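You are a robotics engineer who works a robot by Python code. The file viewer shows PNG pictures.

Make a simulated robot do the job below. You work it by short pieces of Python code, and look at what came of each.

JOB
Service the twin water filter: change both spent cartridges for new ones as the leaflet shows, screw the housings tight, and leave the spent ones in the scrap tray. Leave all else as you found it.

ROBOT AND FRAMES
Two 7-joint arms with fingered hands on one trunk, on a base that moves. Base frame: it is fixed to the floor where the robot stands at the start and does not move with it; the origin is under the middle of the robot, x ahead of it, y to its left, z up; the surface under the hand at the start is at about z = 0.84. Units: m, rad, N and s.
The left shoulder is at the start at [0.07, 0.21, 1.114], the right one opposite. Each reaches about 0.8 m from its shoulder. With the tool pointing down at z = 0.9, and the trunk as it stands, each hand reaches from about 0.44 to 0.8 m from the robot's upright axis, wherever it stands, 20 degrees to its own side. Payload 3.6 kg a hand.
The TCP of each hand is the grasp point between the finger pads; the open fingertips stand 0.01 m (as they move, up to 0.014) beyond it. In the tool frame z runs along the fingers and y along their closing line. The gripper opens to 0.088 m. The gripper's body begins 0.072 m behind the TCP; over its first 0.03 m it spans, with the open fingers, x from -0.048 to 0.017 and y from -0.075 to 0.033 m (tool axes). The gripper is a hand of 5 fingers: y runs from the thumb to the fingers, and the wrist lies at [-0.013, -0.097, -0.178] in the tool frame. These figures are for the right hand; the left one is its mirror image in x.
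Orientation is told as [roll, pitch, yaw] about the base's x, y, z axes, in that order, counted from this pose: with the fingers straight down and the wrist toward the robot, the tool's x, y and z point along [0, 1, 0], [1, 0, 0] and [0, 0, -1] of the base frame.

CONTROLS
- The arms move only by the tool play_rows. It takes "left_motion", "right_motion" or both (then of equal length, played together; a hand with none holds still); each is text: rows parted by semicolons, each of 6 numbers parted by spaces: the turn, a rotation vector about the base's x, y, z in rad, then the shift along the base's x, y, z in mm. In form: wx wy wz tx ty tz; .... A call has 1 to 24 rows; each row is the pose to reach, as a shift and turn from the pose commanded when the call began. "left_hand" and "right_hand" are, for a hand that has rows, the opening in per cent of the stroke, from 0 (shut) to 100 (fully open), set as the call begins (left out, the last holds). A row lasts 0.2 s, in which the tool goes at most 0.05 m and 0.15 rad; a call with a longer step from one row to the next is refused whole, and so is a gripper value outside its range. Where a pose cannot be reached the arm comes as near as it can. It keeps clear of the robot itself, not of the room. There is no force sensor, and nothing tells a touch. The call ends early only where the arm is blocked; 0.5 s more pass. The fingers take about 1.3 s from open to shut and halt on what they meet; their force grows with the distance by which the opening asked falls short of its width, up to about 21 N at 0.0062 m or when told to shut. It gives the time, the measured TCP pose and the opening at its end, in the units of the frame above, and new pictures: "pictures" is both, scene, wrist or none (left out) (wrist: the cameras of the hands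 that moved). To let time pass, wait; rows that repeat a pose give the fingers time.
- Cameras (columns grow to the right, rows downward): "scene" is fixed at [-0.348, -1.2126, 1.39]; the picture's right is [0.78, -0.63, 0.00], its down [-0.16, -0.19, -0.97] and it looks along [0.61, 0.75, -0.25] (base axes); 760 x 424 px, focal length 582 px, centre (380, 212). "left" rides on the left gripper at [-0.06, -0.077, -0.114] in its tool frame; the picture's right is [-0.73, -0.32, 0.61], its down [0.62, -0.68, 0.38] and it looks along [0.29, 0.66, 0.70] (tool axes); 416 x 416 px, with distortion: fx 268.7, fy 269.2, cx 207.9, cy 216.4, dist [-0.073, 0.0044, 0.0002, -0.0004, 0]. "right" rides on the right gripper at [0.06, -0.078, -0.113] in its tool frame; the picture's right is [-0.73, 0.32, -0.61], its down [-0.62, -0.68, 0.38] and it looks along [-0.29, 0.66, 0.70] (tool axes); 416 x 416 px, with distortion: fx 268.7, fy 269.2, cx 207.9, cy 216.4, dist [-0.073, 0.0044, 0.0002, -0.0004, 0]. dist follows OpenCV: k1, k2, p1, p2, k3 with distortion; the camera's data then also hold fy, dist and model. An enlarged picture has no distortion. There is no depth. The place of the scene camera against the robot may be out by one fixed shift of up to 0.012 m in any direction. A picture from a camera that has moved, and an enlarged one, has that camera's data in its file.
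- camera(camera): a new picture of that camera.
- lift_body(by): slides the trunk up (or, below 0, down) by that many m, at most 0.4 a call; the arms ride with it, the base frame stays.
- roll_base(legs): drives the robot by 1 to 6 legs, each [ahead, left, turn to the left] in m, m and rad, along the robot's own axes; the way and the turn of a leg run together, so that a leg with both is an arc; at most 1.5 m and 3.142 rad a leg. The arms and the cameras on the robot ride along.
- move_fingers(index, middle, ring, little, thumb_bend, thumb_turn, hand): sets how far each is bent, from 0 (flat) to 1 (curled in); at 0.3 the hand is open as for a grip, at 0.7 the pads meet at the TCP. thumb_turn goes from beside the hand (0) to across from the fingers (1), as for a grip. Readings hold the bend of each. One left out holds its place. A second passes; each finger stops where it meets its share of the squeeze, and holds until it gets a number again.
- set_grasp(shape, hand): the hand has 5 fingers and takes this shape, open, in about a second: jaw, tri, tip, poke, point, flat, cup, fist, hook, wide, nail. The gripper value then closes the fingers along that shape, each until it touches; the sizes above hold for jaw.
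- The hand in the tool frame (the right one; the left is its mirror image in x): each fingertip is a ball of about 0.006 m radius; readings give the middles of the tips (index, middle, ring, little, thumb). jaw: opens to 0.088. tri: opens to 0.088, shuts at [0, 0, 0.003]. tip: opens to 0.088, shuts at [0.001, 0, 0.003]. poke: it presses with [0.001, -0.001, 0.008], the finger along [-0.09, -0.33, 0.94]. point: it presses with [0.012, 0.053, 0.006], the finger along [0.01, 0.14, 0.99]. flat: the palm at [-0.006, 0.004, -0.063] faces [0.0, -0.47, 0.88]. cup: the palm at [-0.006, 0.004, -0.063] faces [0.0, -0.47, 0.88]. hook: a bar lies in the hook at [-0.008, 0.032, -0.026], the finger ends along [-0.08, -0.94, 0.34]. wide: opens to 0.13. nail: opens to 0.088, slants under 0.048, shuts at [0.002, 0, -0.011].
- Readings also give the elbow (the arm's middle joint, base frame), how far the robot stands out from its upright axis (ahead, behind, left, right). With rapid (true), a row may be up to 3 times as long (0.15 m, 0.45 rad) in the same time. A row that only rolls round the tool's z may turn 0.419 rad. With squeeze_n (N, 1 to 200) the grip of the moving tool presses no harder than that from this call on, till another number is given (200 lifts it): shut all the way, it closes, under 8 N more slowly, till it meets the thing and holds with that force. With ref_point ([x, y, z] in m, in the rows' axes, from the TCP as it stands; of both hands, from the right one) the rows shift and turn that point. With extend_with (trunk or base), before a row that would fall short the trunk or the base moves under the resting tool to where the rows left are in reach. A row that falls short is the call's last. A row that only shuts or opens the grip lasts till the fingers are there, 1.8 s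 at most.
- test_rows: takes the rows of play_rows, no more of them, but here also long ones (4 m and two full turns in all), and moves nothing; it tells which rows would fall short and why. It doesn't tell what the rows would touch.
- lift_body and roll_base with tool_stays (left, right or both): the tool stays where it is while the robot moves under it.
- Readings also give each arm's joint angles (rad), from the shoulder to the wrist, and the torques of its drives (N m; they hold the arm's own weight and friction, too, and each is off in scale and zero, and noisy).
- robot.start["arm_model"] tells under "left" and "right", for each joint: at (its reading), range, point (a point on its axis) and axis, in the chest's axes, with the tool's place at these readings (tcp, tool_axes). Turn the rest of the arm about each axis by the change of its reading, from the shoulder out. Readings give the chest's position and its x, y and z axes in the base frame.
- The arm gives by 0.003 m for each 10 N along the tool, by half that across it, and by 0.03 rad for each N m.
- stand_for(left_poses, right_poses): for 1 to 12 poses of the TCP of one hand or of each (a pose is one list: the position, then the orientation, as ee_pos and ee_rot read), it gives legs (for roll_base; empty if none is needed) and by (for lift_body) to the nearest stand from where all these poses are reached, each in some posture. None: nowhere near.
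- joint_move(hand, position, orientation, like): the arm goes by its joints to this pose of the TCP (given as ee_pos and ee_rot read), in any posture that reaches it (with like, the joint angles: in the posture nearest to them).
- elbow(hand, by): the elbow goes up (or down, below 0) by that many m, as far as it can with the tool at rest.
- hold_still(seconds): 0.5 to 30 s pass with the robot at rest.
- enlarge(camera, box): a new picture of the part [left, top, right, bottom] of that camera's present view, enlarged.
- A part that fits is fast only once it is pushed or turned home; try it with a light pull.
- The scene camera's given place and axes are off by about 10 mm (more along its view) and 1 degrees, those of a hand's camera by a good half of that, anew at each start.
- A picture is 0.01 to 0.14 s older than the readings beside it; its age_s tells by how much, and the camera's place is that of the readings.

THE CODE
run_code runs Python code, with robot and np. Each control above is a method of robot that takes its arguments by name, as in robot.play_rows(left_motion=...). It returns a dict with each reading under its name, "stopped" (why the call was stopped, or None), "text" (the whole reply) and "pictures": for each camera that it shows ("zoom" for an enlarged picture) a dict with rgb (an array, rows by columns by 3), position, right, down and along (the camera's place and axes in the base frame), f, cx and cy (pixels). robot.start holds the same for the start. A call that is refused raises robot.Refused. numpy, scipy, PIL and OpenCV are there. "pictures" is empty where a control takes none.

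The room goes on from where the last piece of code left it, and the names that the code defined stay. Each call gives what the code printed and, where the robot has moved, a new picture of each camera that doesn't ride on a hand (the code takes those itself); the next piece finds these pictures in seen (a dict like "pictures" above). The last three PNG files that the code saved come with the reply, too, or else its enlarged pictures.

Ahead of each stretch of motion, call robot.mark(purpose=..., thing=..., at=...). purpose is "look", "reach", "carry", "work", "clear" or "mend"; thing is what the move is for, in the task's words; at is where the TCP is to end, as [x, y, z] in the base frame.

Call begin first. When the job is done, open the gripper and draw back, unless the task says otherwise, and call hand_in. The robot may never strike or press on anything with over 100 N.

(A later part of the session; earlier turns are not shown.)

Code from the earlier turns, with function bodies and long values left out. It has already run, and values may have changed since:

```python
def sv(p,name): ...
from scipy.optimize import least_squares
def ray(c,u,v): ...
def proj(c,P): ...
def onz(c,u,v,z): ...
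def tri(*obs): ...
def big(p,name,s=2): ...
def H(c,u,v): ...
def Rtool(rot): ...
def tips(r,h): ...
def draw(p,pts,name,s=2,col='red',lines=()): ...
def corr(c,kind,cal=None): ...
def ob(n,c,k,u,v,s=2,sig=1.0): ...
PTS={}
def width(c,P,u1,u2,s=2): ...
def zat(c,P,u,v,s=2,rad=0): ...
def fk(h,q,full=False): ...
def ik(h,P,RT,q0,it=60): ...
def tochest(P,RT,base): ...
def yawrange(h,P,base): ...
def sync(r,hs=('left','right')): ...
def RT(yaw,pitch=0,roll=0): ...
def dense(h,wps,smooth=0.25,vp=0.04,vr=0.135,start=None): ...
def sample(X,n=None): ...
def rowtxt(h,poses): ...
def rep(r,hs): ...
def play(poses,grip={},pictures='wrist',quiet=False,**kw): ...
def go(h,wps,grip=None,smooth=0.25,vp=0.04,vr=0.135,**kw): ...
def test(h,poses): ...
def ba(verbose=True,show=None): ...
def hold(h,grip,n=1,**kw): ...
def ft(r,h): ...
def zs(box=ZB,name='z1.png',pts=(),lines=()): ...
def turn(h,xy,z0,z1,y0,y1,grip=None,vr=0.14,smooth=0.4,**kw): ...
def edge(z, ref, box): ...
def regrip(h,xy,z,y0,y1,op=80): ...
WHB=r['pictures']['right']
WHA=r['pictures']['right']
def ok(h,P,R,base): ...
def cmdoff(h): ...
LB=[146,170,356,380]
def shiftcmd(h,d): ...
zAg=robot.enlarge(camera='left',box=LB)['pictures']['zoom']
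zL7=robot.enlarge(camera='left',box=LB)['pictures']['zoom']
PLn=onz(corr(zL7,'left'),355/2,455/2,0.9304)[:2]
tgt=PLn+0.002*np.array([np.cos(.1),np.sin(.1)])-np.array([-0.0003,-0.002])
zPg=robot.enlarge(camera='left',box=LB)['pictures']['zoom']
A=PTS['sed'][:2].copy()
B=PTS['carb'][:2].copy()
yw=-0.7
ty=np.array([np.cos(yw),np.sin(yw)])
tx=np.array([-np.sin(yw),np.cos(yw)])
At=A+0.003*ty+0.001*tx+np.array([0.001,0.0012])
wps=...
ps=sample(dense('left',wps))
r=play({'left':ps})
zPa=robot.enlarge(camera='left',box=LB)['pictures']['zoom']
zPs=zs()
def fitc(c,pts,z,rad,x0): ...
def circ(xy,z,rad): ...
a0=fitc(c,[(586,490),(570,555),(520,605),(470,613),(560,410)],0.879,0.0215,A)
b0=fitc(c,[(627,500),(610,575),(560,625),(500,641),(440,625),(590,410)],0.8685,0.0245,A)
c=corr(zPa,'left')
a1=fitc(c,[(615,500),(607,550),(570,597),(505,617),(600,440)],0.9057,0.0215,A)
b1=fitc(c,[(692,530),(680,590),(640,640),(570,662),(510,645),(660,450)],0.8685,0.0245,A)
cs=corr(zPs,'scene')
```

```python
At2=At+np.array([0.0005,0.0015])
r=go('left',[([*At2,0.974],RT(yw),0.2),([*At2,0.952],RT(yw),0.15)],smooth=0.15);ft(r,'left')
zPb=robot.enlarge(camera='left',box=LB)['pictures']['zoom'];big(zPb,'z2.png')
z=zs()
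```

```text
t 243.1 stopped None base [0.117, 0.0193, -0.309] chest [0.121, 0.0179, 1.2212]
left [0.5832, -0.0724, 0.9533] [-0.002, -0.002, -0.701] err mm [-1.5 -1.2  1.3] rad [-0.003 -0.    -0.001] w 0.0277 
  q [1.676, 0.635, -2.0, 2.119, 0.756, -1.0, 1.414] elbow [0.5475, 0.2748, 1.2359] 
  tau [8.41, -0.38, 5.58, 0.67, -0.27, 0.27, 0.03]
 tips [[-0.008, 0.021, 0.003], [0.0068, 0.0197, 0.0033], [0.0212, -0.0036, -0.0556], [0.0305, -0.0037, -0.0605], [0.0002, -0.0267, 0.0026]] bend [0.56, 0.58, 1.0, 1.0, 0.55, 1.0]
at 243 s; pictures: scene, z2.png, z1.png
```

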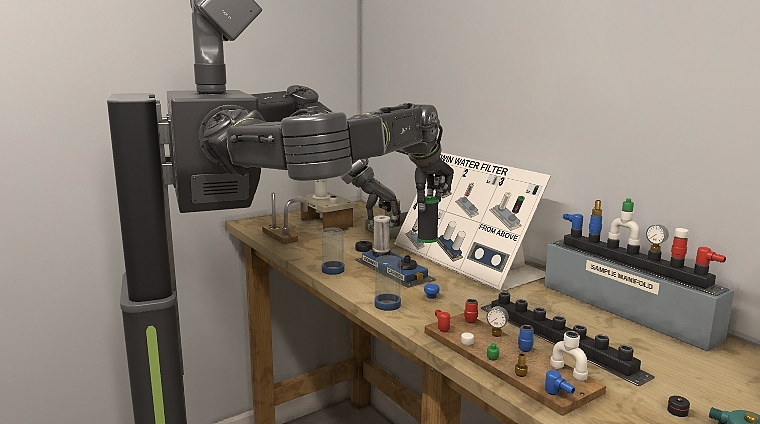

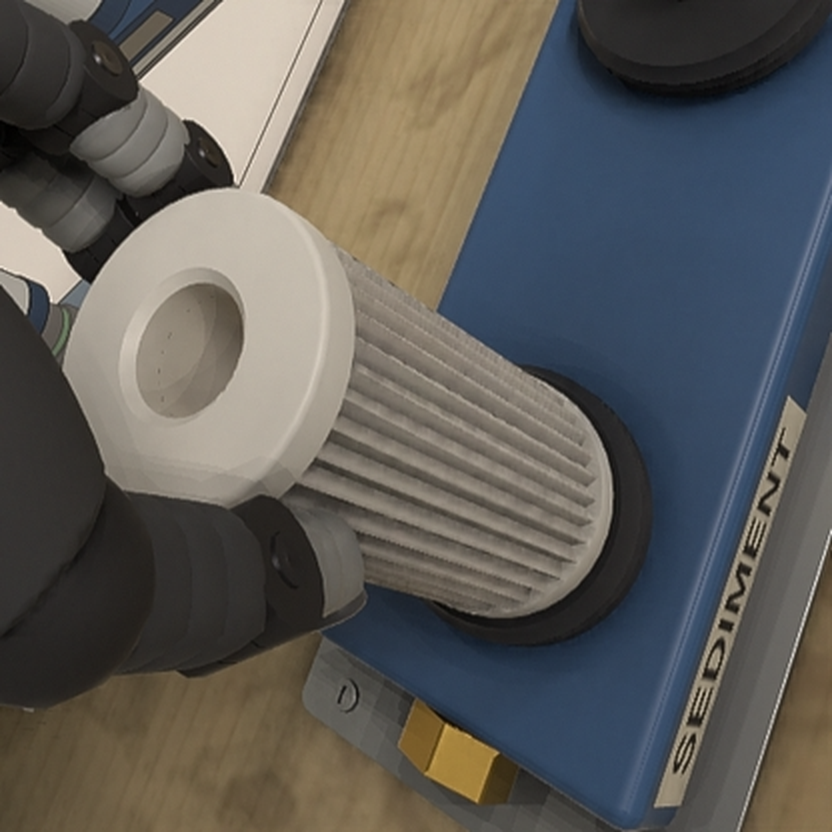

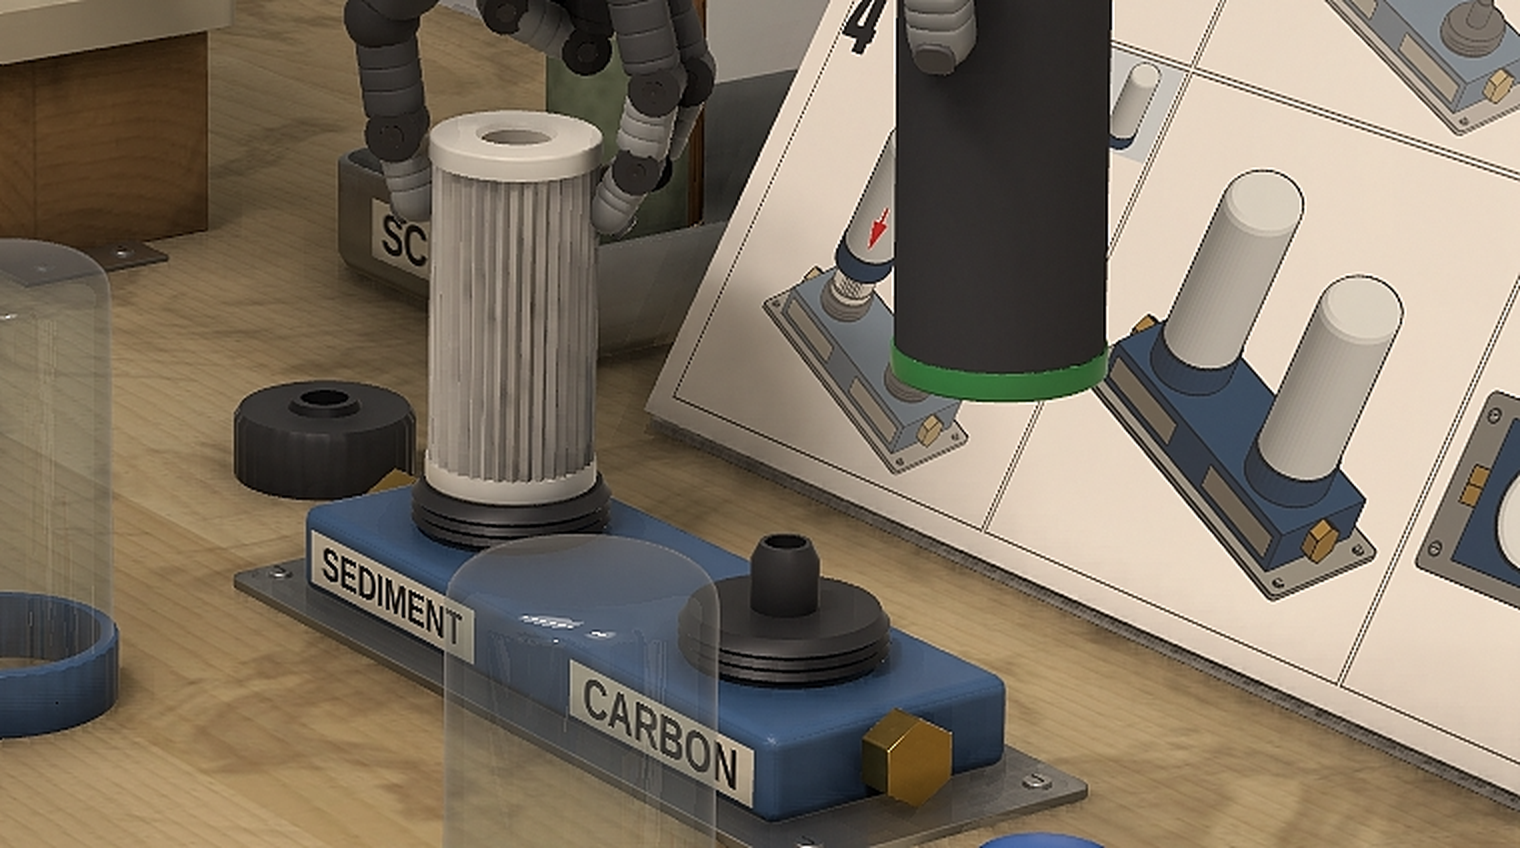

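```python
robot.mark(purpose='clear',thing='new pleated sediment cartridge',at=[0.58,0.21,1.16])
r=hold('left',66,n=2,pictures=None,quiet=True)
r=go('left',[([*At2,1.01],RT(yw),0.6),([0.59,0.04,1.09],RT(-0.55)),([0.60,0.20,1.17],RT(-0.35))],pictures=None)
zAn=zs(name='z3.png')
robot.mark(purpose='carry',thing='new carbon cartridge',at=[*B,0.954])
print(cmdoff('right').round(4))
shiftcmd('right',[-0.001,0.0012,0])
yr=0.5;ty=np.array([np.cos(yr),np.sin(yr)]);tx=np.array([-np.sin(yr),np.cos(yr)])
Bt=B+0.002*ty
r=go('right',[([0.55,-0.225,1.06],RT(0.45)),([*Bt,1.02],RT(yr)),([*Bt,0.98],RT(yr),0.5)]);ft(r,'right');rC=r
RB=[60,170,270,380]
zCa=robot.enlarge(camera='right',box=RB)['pictures']['zoom'];big(zCa,'z2.png')
zCs=zs()
```

```text
t 249.7 stopped None base [0.1169, 0.0193, -0.309] chest [0.1204, 0.0195, 1.2231]
left [0.598, 0.1981, 1.1696] [-0.002, -0.005, -0.351] err mm [-2.  -1.9 -0.4] rad [-0.004 -0.004 -0.001] w 0.0596 
  q [2.433, 1.539, -1.951, 2.321, 1.48, -1.421, 0.75] elbow [0.3708, 0.4829, 1.2455] 
  tau [4.18, -9.14, 5.56, -1.53, -0.23, 0.42, -0.02]
[-0.0008  0.002  -0.0008]
t 252.6 stopped None base [0.117, 0.0193, -0.309] chest [0.1222, 0.0201, 1.2237]
right [0.5756, -0.1822, 0.9786] [0.002, -0.002, 0.496] err mm [ 0.7  1.1 -1.4] rad [ 0.003 -0.001 -0.004] w 0.0281 
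  q [1.782, 0.677, -2.051, 1.969, 1.138, -0.639, 0.738] elbow [0.3097, -0.4435, 1.2627] 
  tau [13.19, 0.29, 6.76, -0.3, -0.17, 0.52, 0.03]
 tips [[0.0082, 0.0192, 0.0031], [-0.0075, 0.0199, 0.0032], [-0.0211, -0.0043, -0.0554], [-0.0313, -0.0044, -0.059], [0.0008, -0.0268, 0.003]] bend [0.57, 0.57, 1.0, 1.0, 0.55, 1.0]
at 253 s; pictures: scene, z3.png, z2.png, z1.png
```

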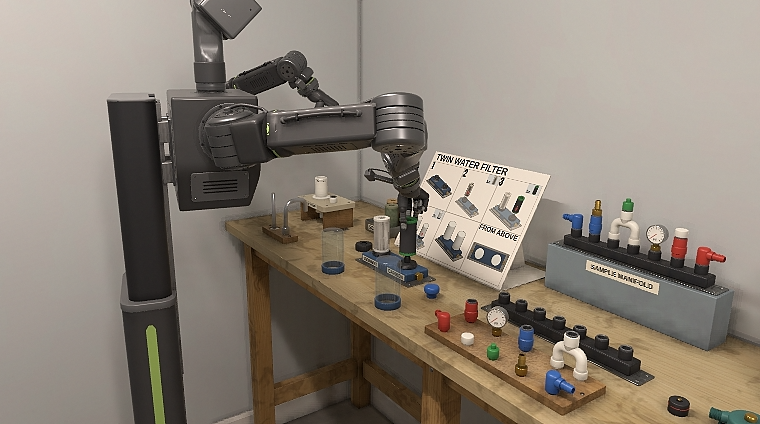

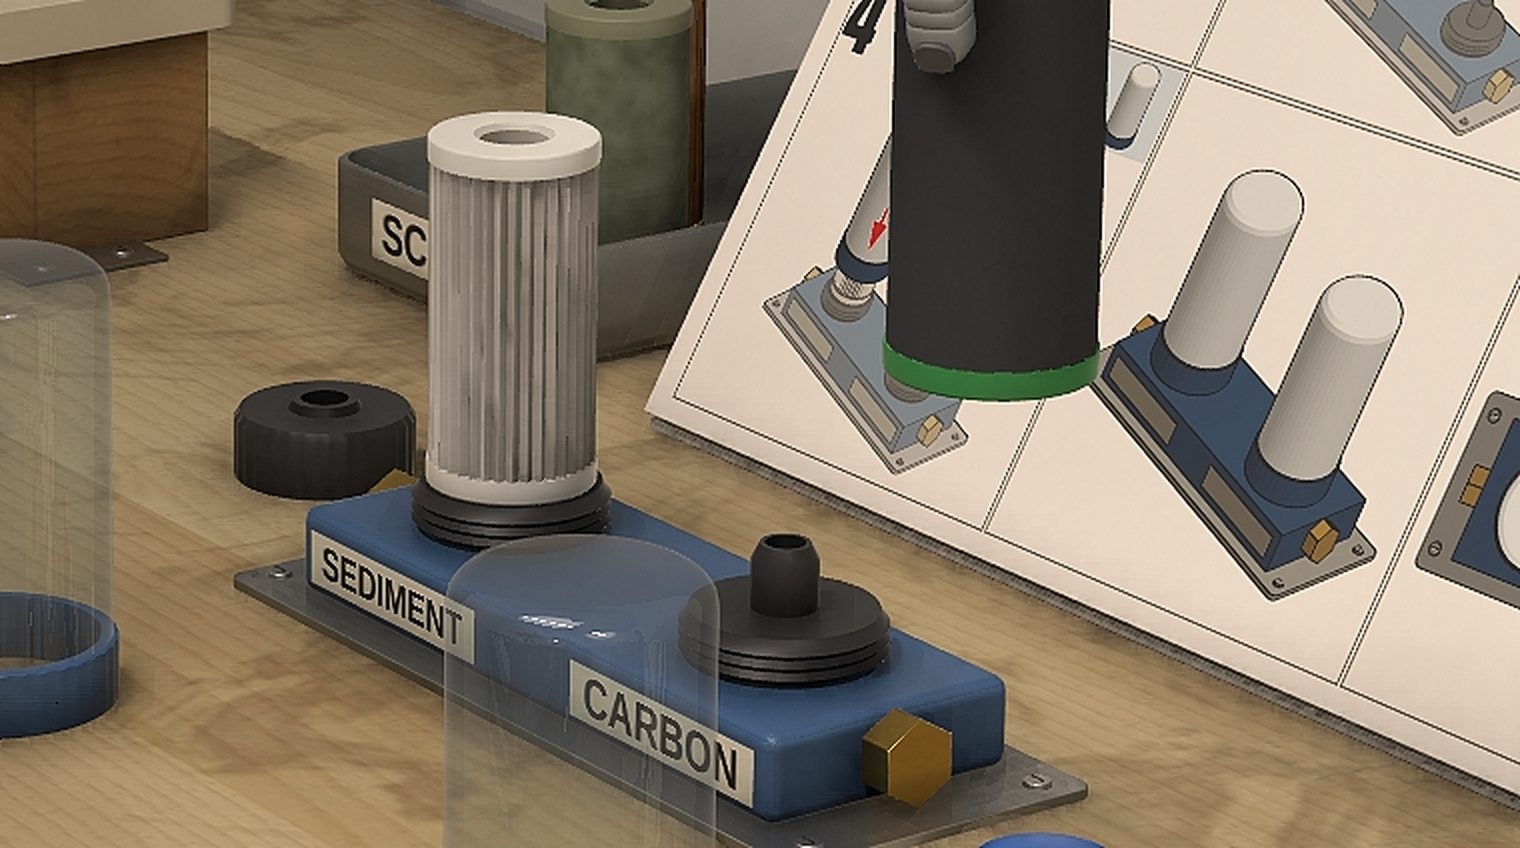

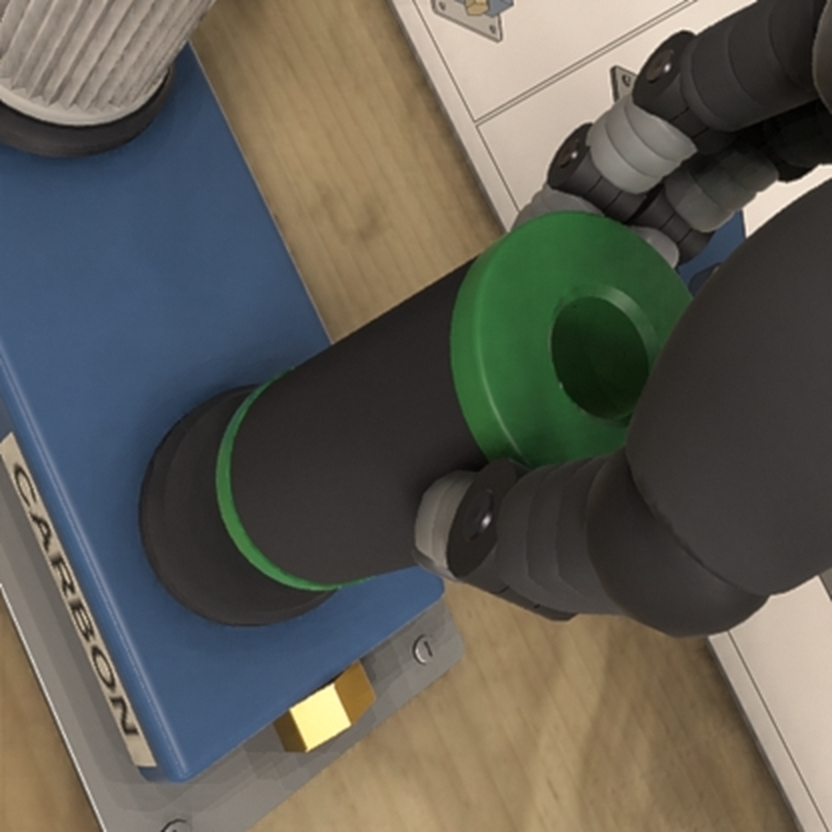

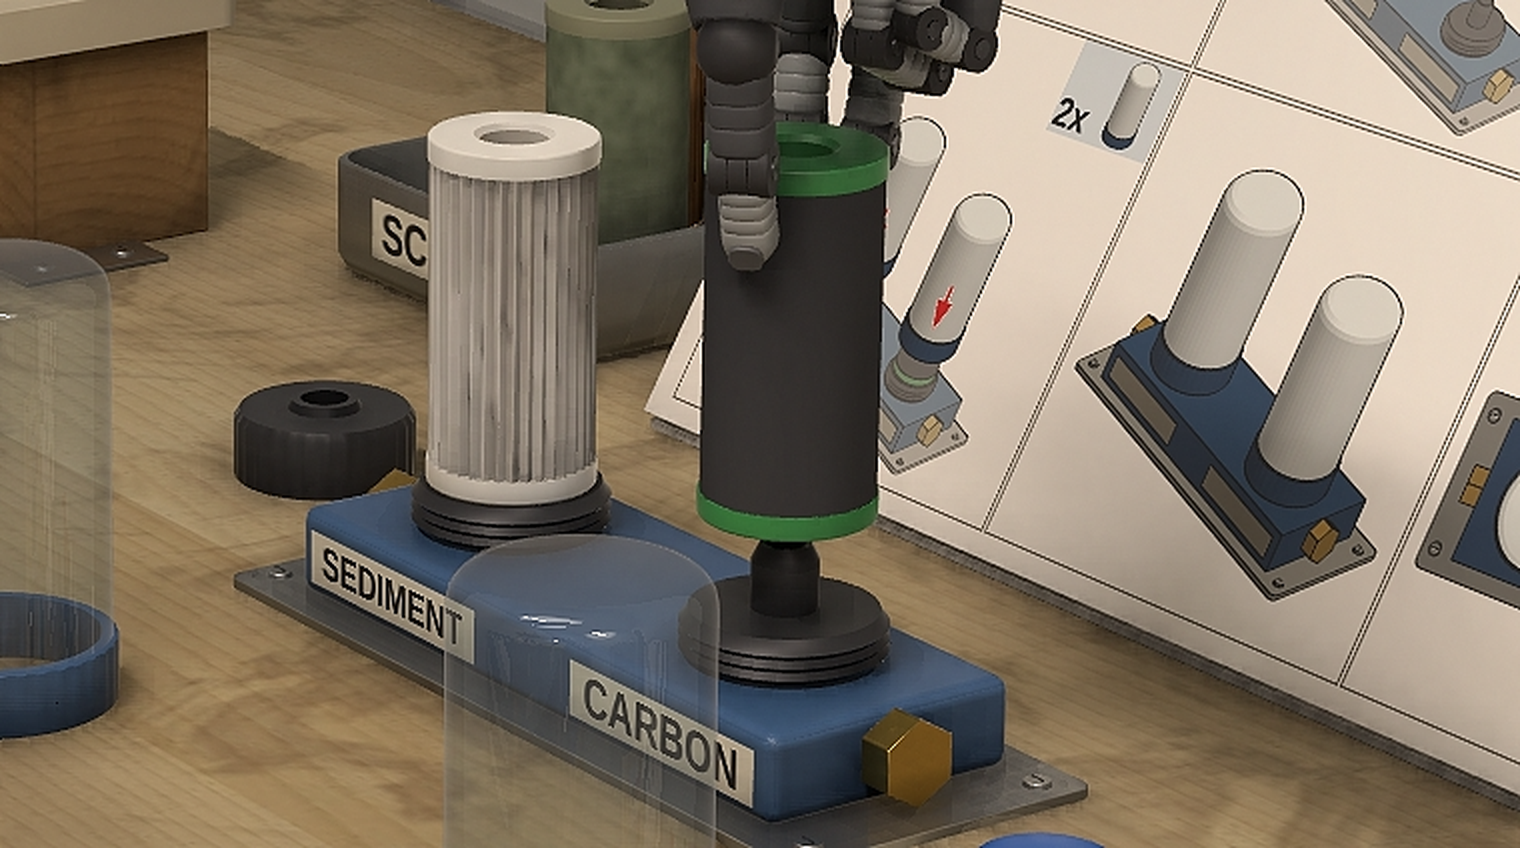

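```python
print(rC['left_elbow'],rC['left_ee_pos'],rC['left_joint torques'],rC['stands out'])
z=zs(box=[200,20,380,130],pts=[rC['left_elbow']])
c=corr(zCa,'right')
zb=rC['right_ee_pos'][2]-0.0762+0.001
a1=fitc(c,[(217,480),(228,535),(265,577),(320,590),(232,420),(265,383)],zb,0.0215,B);b1=fitc(c,[(139,510),(152,570),(195,613),(250,626),(305,613),(160,440)],0.8685,0.0245,B);print(a1,b1,a1[0]-b1[0],B)
print('top',onz(c,607/2,353/2,zb+0.089))
cs=corr(zCs,'scene');print(proj(cs,[[*a1[0],zb-0.001]])*2)
draw(c,[],'z2.png',lines=[circ(a1[0],zb,0.0215),circ(b1[0],0.8685,0.0245)])
# wall line from wrist pictures
c=corr(WHB,'right');print([onz(c,u/2,v/2,0.8405).round(3) for u,v in[(265,6),(400,122),(548,250)]])
c=corr(WHA,'right');print([onz(c,u/2,v/2,0.8405).round(3) for u,v in[(232,32),(380,152),(548,295)]])
```

```text
[0.372, 0.4815, 1.2444] [0.5976, 0.1999, 1.171] [4.08, -9.65, 5.2, -1.75, -0.24, 0.48, -0.02] [0.548, 0.267, 0.583, 0.454]
(array([ 0.57368933, -0.18392671]), np.float64(0.0003047539415031303)) (array([ 0.57317433, -0.18415108]), np.float64(0.0009956246069711648)) [0.000515   0.00022438] [ 0.5731691  -0.18421155]
top [ 0.5737919  -0.18379938  0.9924    ]
[[786.30431979 510.30371428]]
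[array([0.422, 0.555, 0.84 ]), array([0.645, 0.537, 0.84 ]), array([0.958, 0.526, 0.84 ])]
[array([0.418, 0.555, 0.84 ]), array([0.633, 0.539, 0.84 ]), array([0.954, 0.515, 0.84 ])]
at 253 s; pictures: z1.png, z2.png
```

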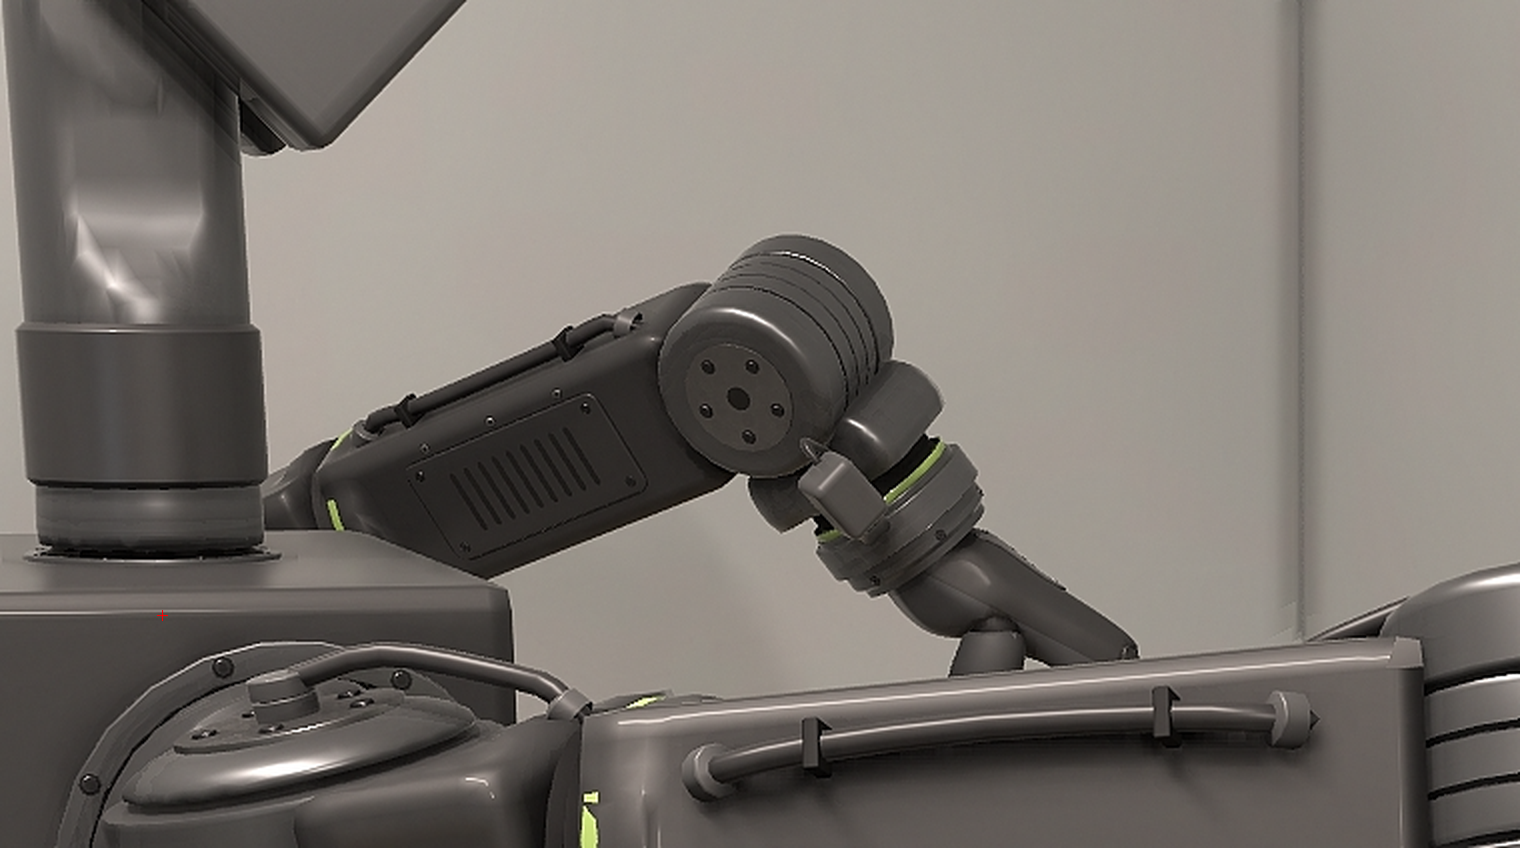

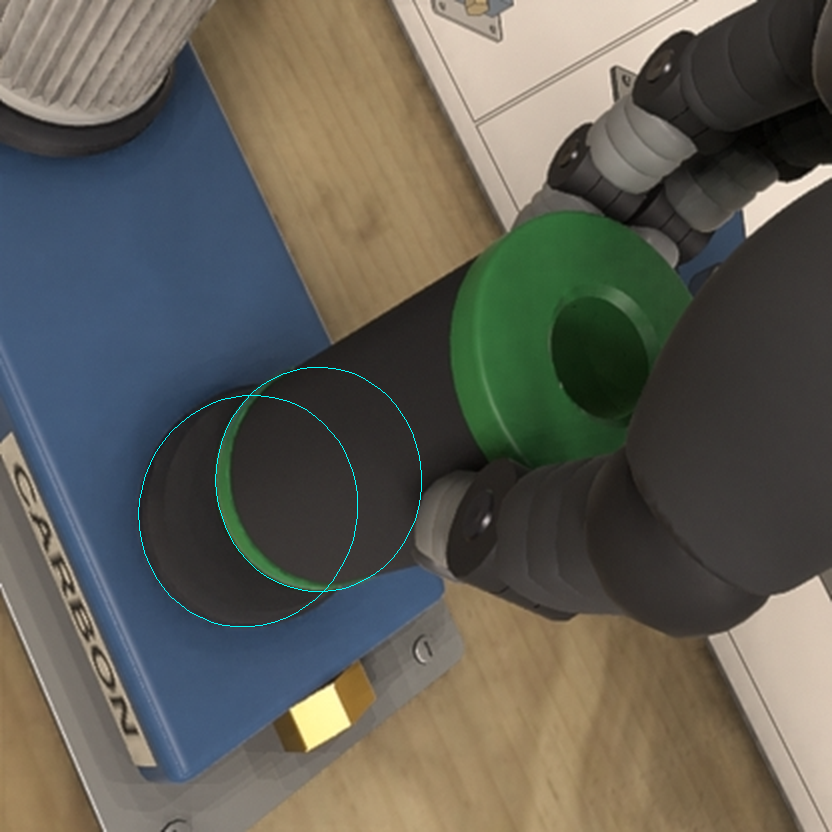

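```python
robot.mark(purpose='clear',thing='left arm, away from the wall',at=[0.70,0.18,1.16])
r=go('left',[([0.70,0.18,1.16],RT(-0.3))],pictures=None)
robot.mark(purpose='carry',thing='new carbon cartridge',at=[*B,0.954])
Bt2=Bt-np.array([0.0004,0.0])
r=go('right',[([*Bt2,0.9535],RT(yr),0.15)],smooth=0.15);ft(r,'right')
zCb=robot.enlarge(camera='right',box=RB)['pictures']['zoom'];big(zCb,'z2.png')
z=zs()
```

```text
t 254.5 stopped None base [0.1169, 0.0193, -0.309] chest [0.1226, 0.0199, 1.2237]
left [0.6976, 0.1788, 1.159] [-0.002, -0.001, -0.303] err mm [-2.4 -1.2 -1. ] rad [-0.002 -0.    -0.003] w 0.0596 
  q [2.253, 1.285, -1.981, 1.99, 1.417, -1.222, 0.733] elbow [0.4252, 0.4464, 1.2856] 
  tau [6.01, -8.36, 6.67, -2.1, -0.26, 0.52, 0.01]
t 255.9 stopped None base [0.117, 0.0193, -0.309] chest [0.1215, 0.0197, 1.2255]
right [0.5742, -0.1816, 0.9542] [0.0, -0.004, 0.495] err mm [-0.3  1.7  0.7] rad [ 0.002 -0.004 -0.005] w 0.0286 
  q [1.726, 0.667, -2.068, 1.95, 1.051, -0.611, 0.784] elbow [0.3175, -0.4412, 1.2536] 
  tau [10.05, -0.44, 4.25, -0.03, 0.06, -0.03, -0.05]
 tips [[0.0082, 0.0192, 0.0031], [-0.0075, 0.0199, 0.0032], [-0.0211, -0.0043, -0.0554], [-0.0313, -0.0044, -0.059], [0.0008, -0.0268, 0.003]] bend [0.58, 0.57, 1.0, 1.0, 0.55, 1.0]
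at 256 s; pictures: scene, z2.png, z1.png
```

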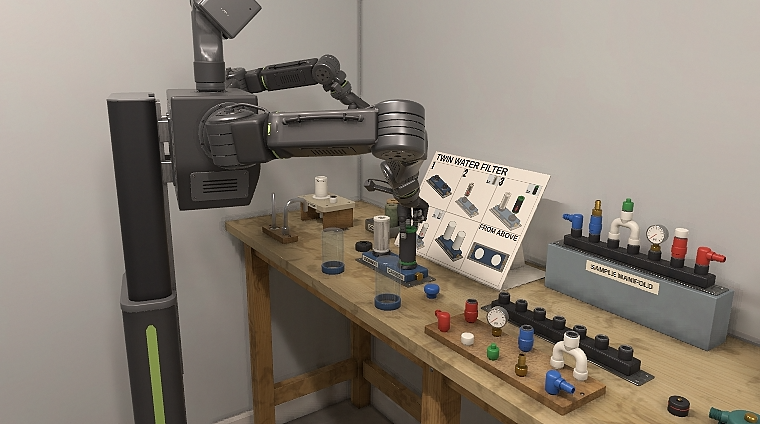

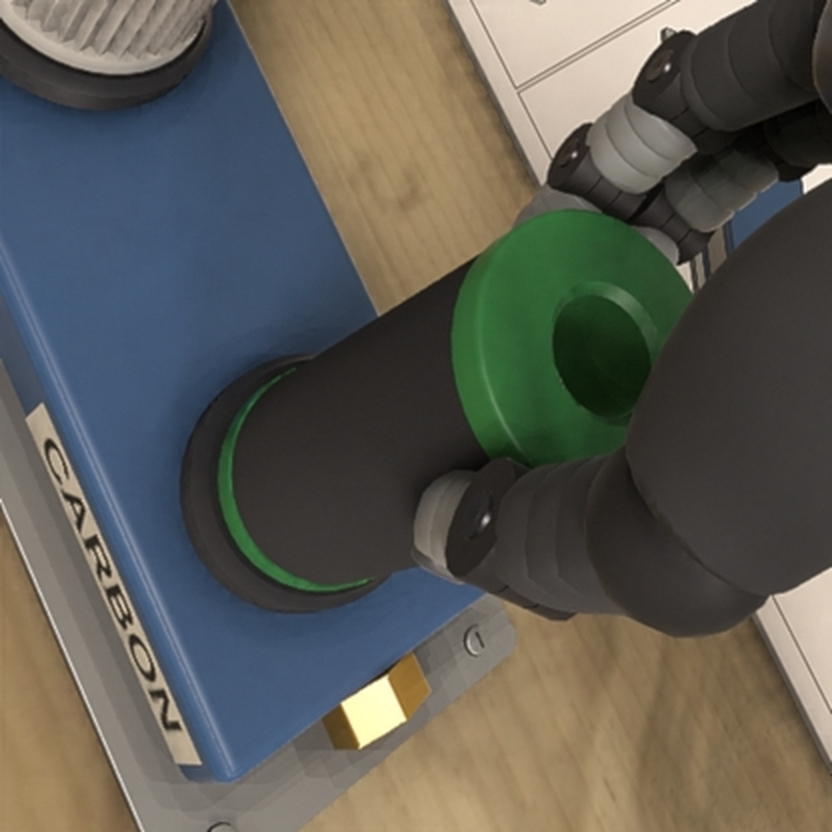

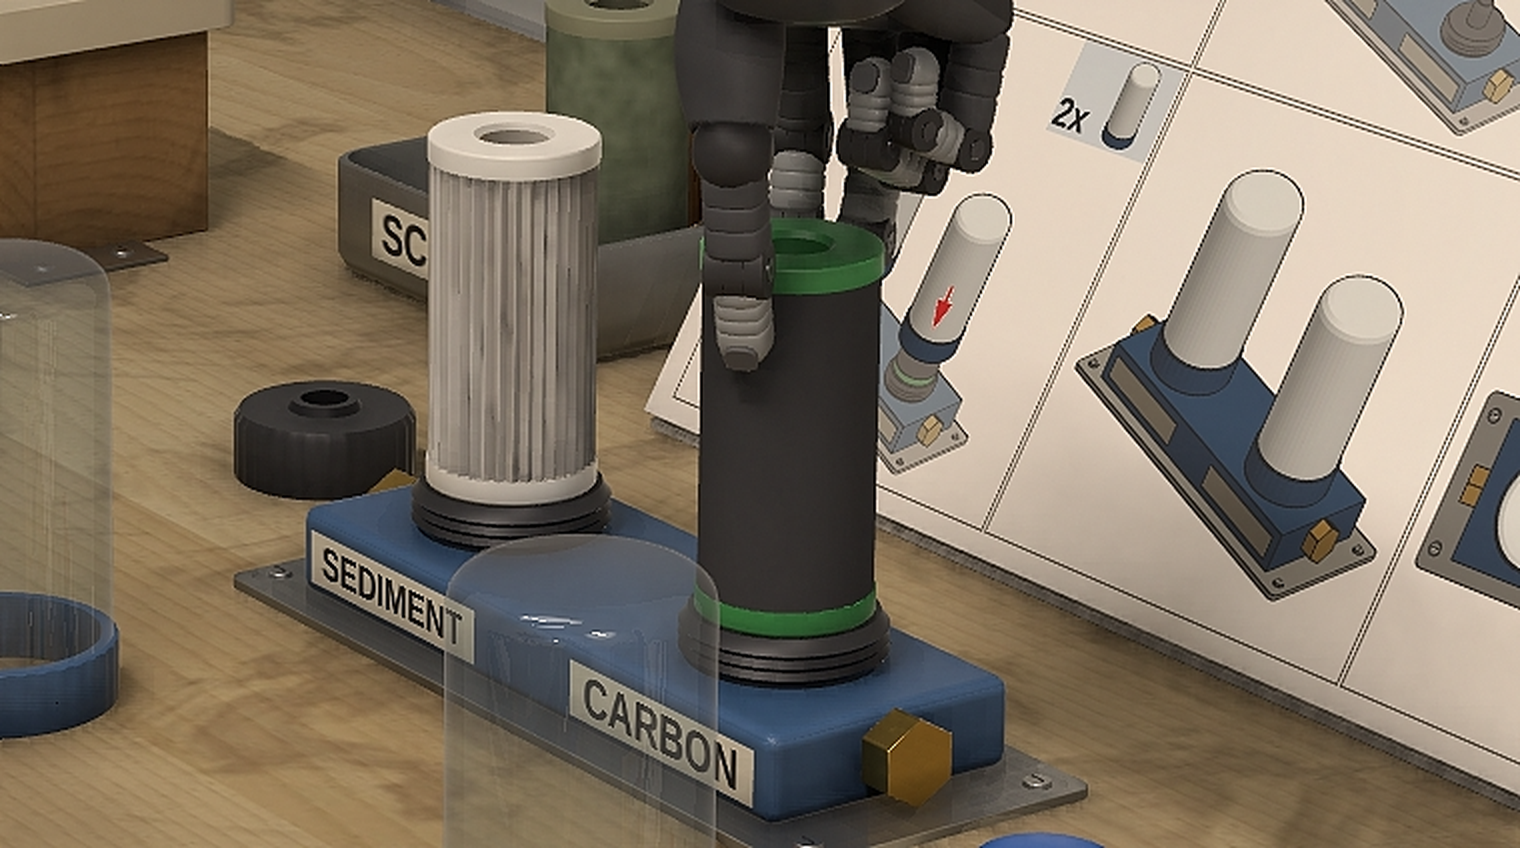

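```python
robot.mark(purpose='clear',thing='new carbon cartridge',at=[*B,1.0])
r=hold('right',84,n=2,pictures=None,quiet=True)
HBc=np.array([0.4238,-0.2908])
robot.mark(purpose='reach',thing='carbon housing',at=[*HBc,0.936])
wps=[([*Bt2,1.005],RT(yr),0.6),([0.47,-0.26,1.015],RT(0.7)),([*HBc,1.005],RT(0.8)),([*HBc,0.98],RT(0.8),0.6)]
ps=sample(dense('right',wps));test('right',ps+[(np.array([*HBc,0.935]),RT(0.8))])
r=play({'right':ps})
zH1=robot.enlarge(camera='right',box=RB)['pictures']['zoom'];draw(corr(zH1,'right'),[],'z2.png',lines=[circ(HBc,0.8405,0.029),circ(HBc,0.8575,0.029),circ(HBc,0.9425,0.0284)])
zH1s=zs(box=[340,200,466,320],lines=[circ(HBc,0.8405,0.029)])
```

```text
every row is in reach
right fingertips at the last pose, as now bent (base frame): [[0.448, -0.254, 0.931], [0.459, -0.264, 0.93], [0.435, -0.309, 0.981], [0.441, -0.317, 0.987], [0.393, -0.322, 0.931]]
t 261.1 stopped None base [0.1169, 0.0193, -0.309] chest [0.12, 0.0198, 1.2228]
right [0.425, -0.2904, 0.9784] [-0.004, -0.001, 0.799] err mm [ 1.2  0.4 -1.6] rad [-0.002 -0.004 -0.001] w 0.075 
  q [1.916, 1.351, -2.196, 2.292, 1.592, -0.672, -0.26] elbow [0.1176, -0.5096, 1.238] 
  tau [6.79, -2.68, 5.61, 0.55, 0.01, 0.5, 0.07]
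at 261 s; pictures: scene, z2.png, z1.png
```

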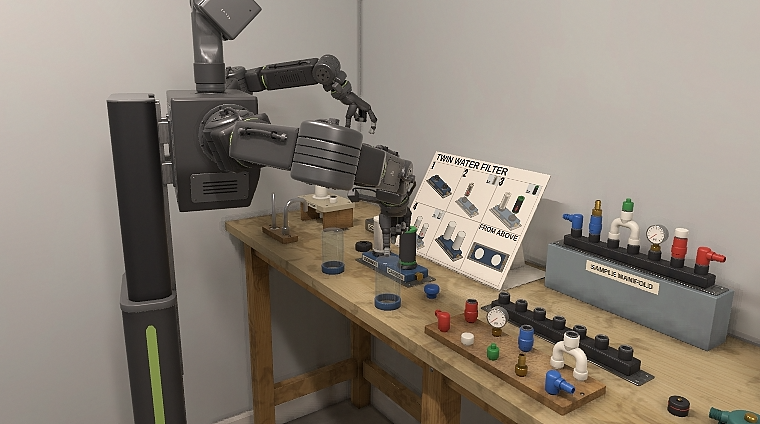

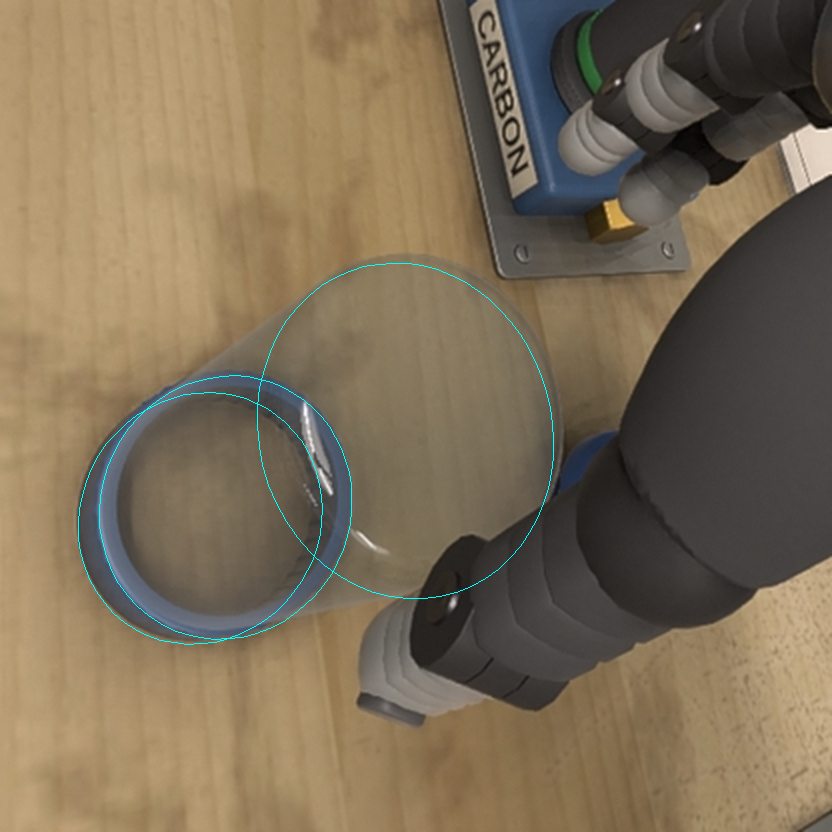

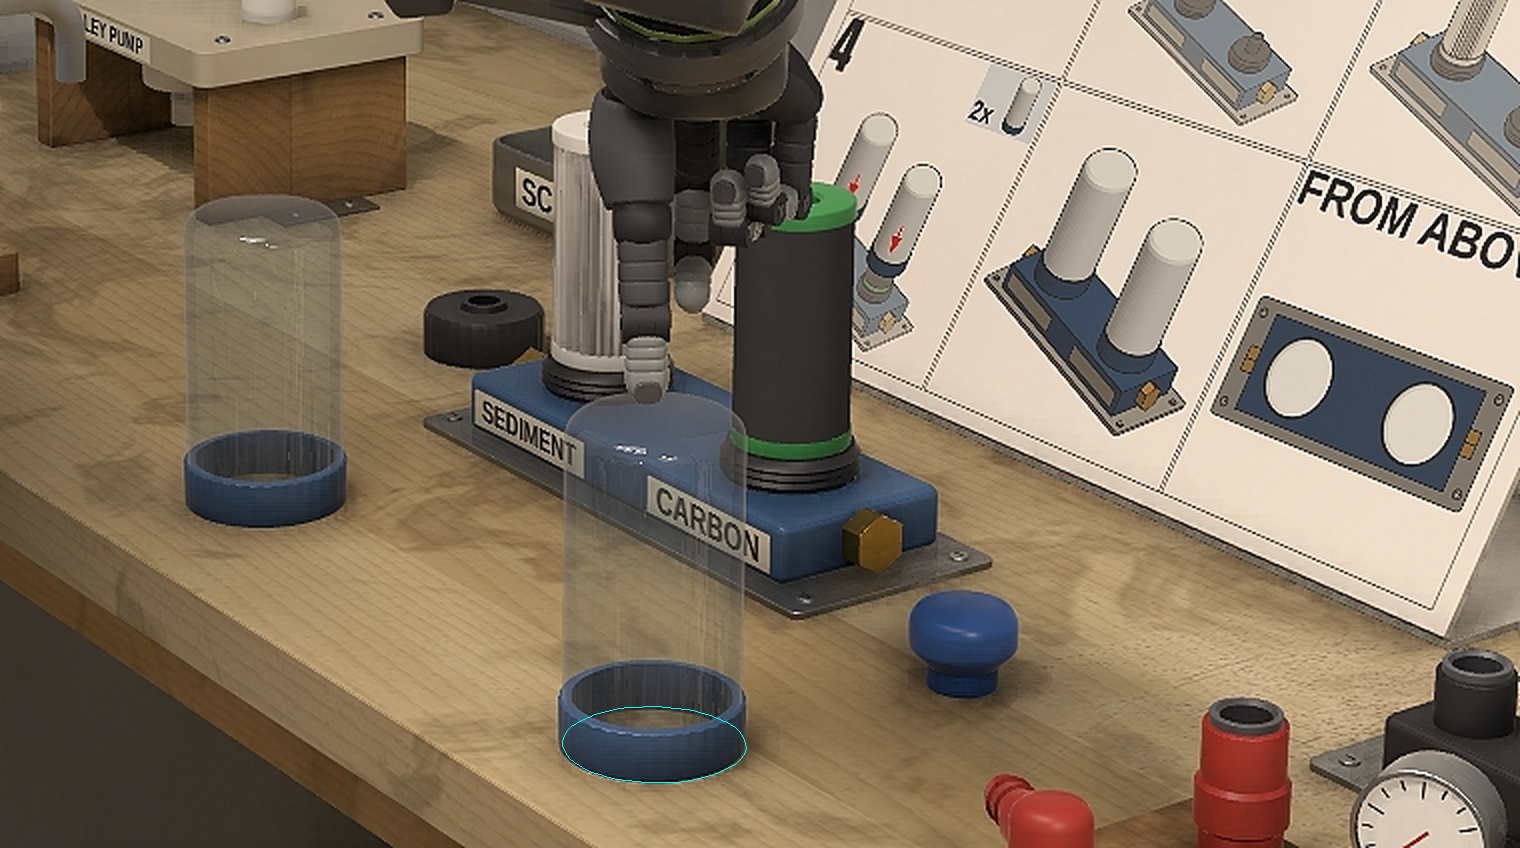

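```python
r=go('right',[([*HBc,0.9360],RT(0.8))],vp=0.025,pictures=None,quiet=True)
r=hold('right',0,n=2);ft(r,'right');rHg=r
zH2=robot.enlarge(camera='right',box=RB)['pictures']['zoom'];draw(corr(zH2,'right'),[],'z3.png',lines=[circ(HBc,0.8405,0.029),circ(HBc,0.8575,0.029)])
robot.mark(purpose='carry',thing='carbon housing',at=[*B,0.972])
Bh=B+np.array([-0.0003,-0.0005])
wps=[([*HBc,0.96],RT(0.8),0.5),([0.44,-0.28,1.06],RT(0.95)),([0.53,-0.215,1.10],RT(1.3)),([*Bh,1.095],RT(1.5),0.7),([*Bh,1.073],RT(1.6),0.5)]
ps=sample(dense('right',wps));test('right',ps)
r=play({'right':ps});ft(r,'right');rH=r
zH3=robot.enlarge(camera='right',box=RB)['pictures']['zoom'];big(zH3,'z2.png')
zH3s=zs(box=[360,165,450,245])
```

```text
t 264.0 stopped None base [0.1169, 0.0193, -0.309] chest [0.121, 0.0191, 1.2172]
right [0.4237, -0.2896, 0.9364] [-0.004, -0.001, 0.799] err mm [-0.1  1.2  0.4] rad [-0.002 -0.004 -0.001] w 0.0496 
  q [1.817, 1.309, -2.231, 2.253, 1.496, -0.569, -0.241] elbow [0.1315, -0.5102, 1.2244] 
  tau [7.9, -2.13, 6.05, 1.32, 0.07, 0.5, 0.06]
 tips [[0.0064, 0.0285, 0.0026], [-0.0081, 0.0284, 0.0028], [-0.0202, -0.0062, -0.0489], [-0.03, -0.0067, -0.0551], [-0.0001, -0.0333, 0.0033]] bend [0.5, 0.5, 0.97, 0.99, 0.46, 0.99]
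every row is in reach
right fingertips at the last pose, as now bent (base frame): [[0.564, -0.157, 1.069], [0.58, -0.156, 1.069], [0.594, -0.19, 1.122], [0.603, -0.191, 1.127], [0.574, -0.218, 1.069]]
t 267.6 stopped None base [0.117, 0.0193, -0.309] chest [0.1218, 0.0191, 1.2197]
right [0.5731, -0.1845, 1.0717] [-0.006, -0.006, 1.594] err mm [ 0.2  0.2 -1.3] rad [ 0.006 -0.006 -0.006] w 0.0469 
  q [1.744, 0.606, -1.728, 1.539, 2.286, -1.178, -1.115] elbow [0.3277, -0.4229, 1.2603] 
  tau [14.45, 0.56, 7.18, -0.25, 0.47, 0.2, 0.05]
 tips [[0.0084, 0.0284, 0.0033], [-0.0076, 0.0267, 0.0026], [-0.0209, -0.0032, -0.0544], [-0.031, -0.0056, -0.0595], [0.0019, -0.0341, 0.0032]] bend [0.5, 0.51, 1.0, 1.0, 0.49, 0.99]
at 268 s; pictures: scene, z3.png, z2.png, z1.png
```

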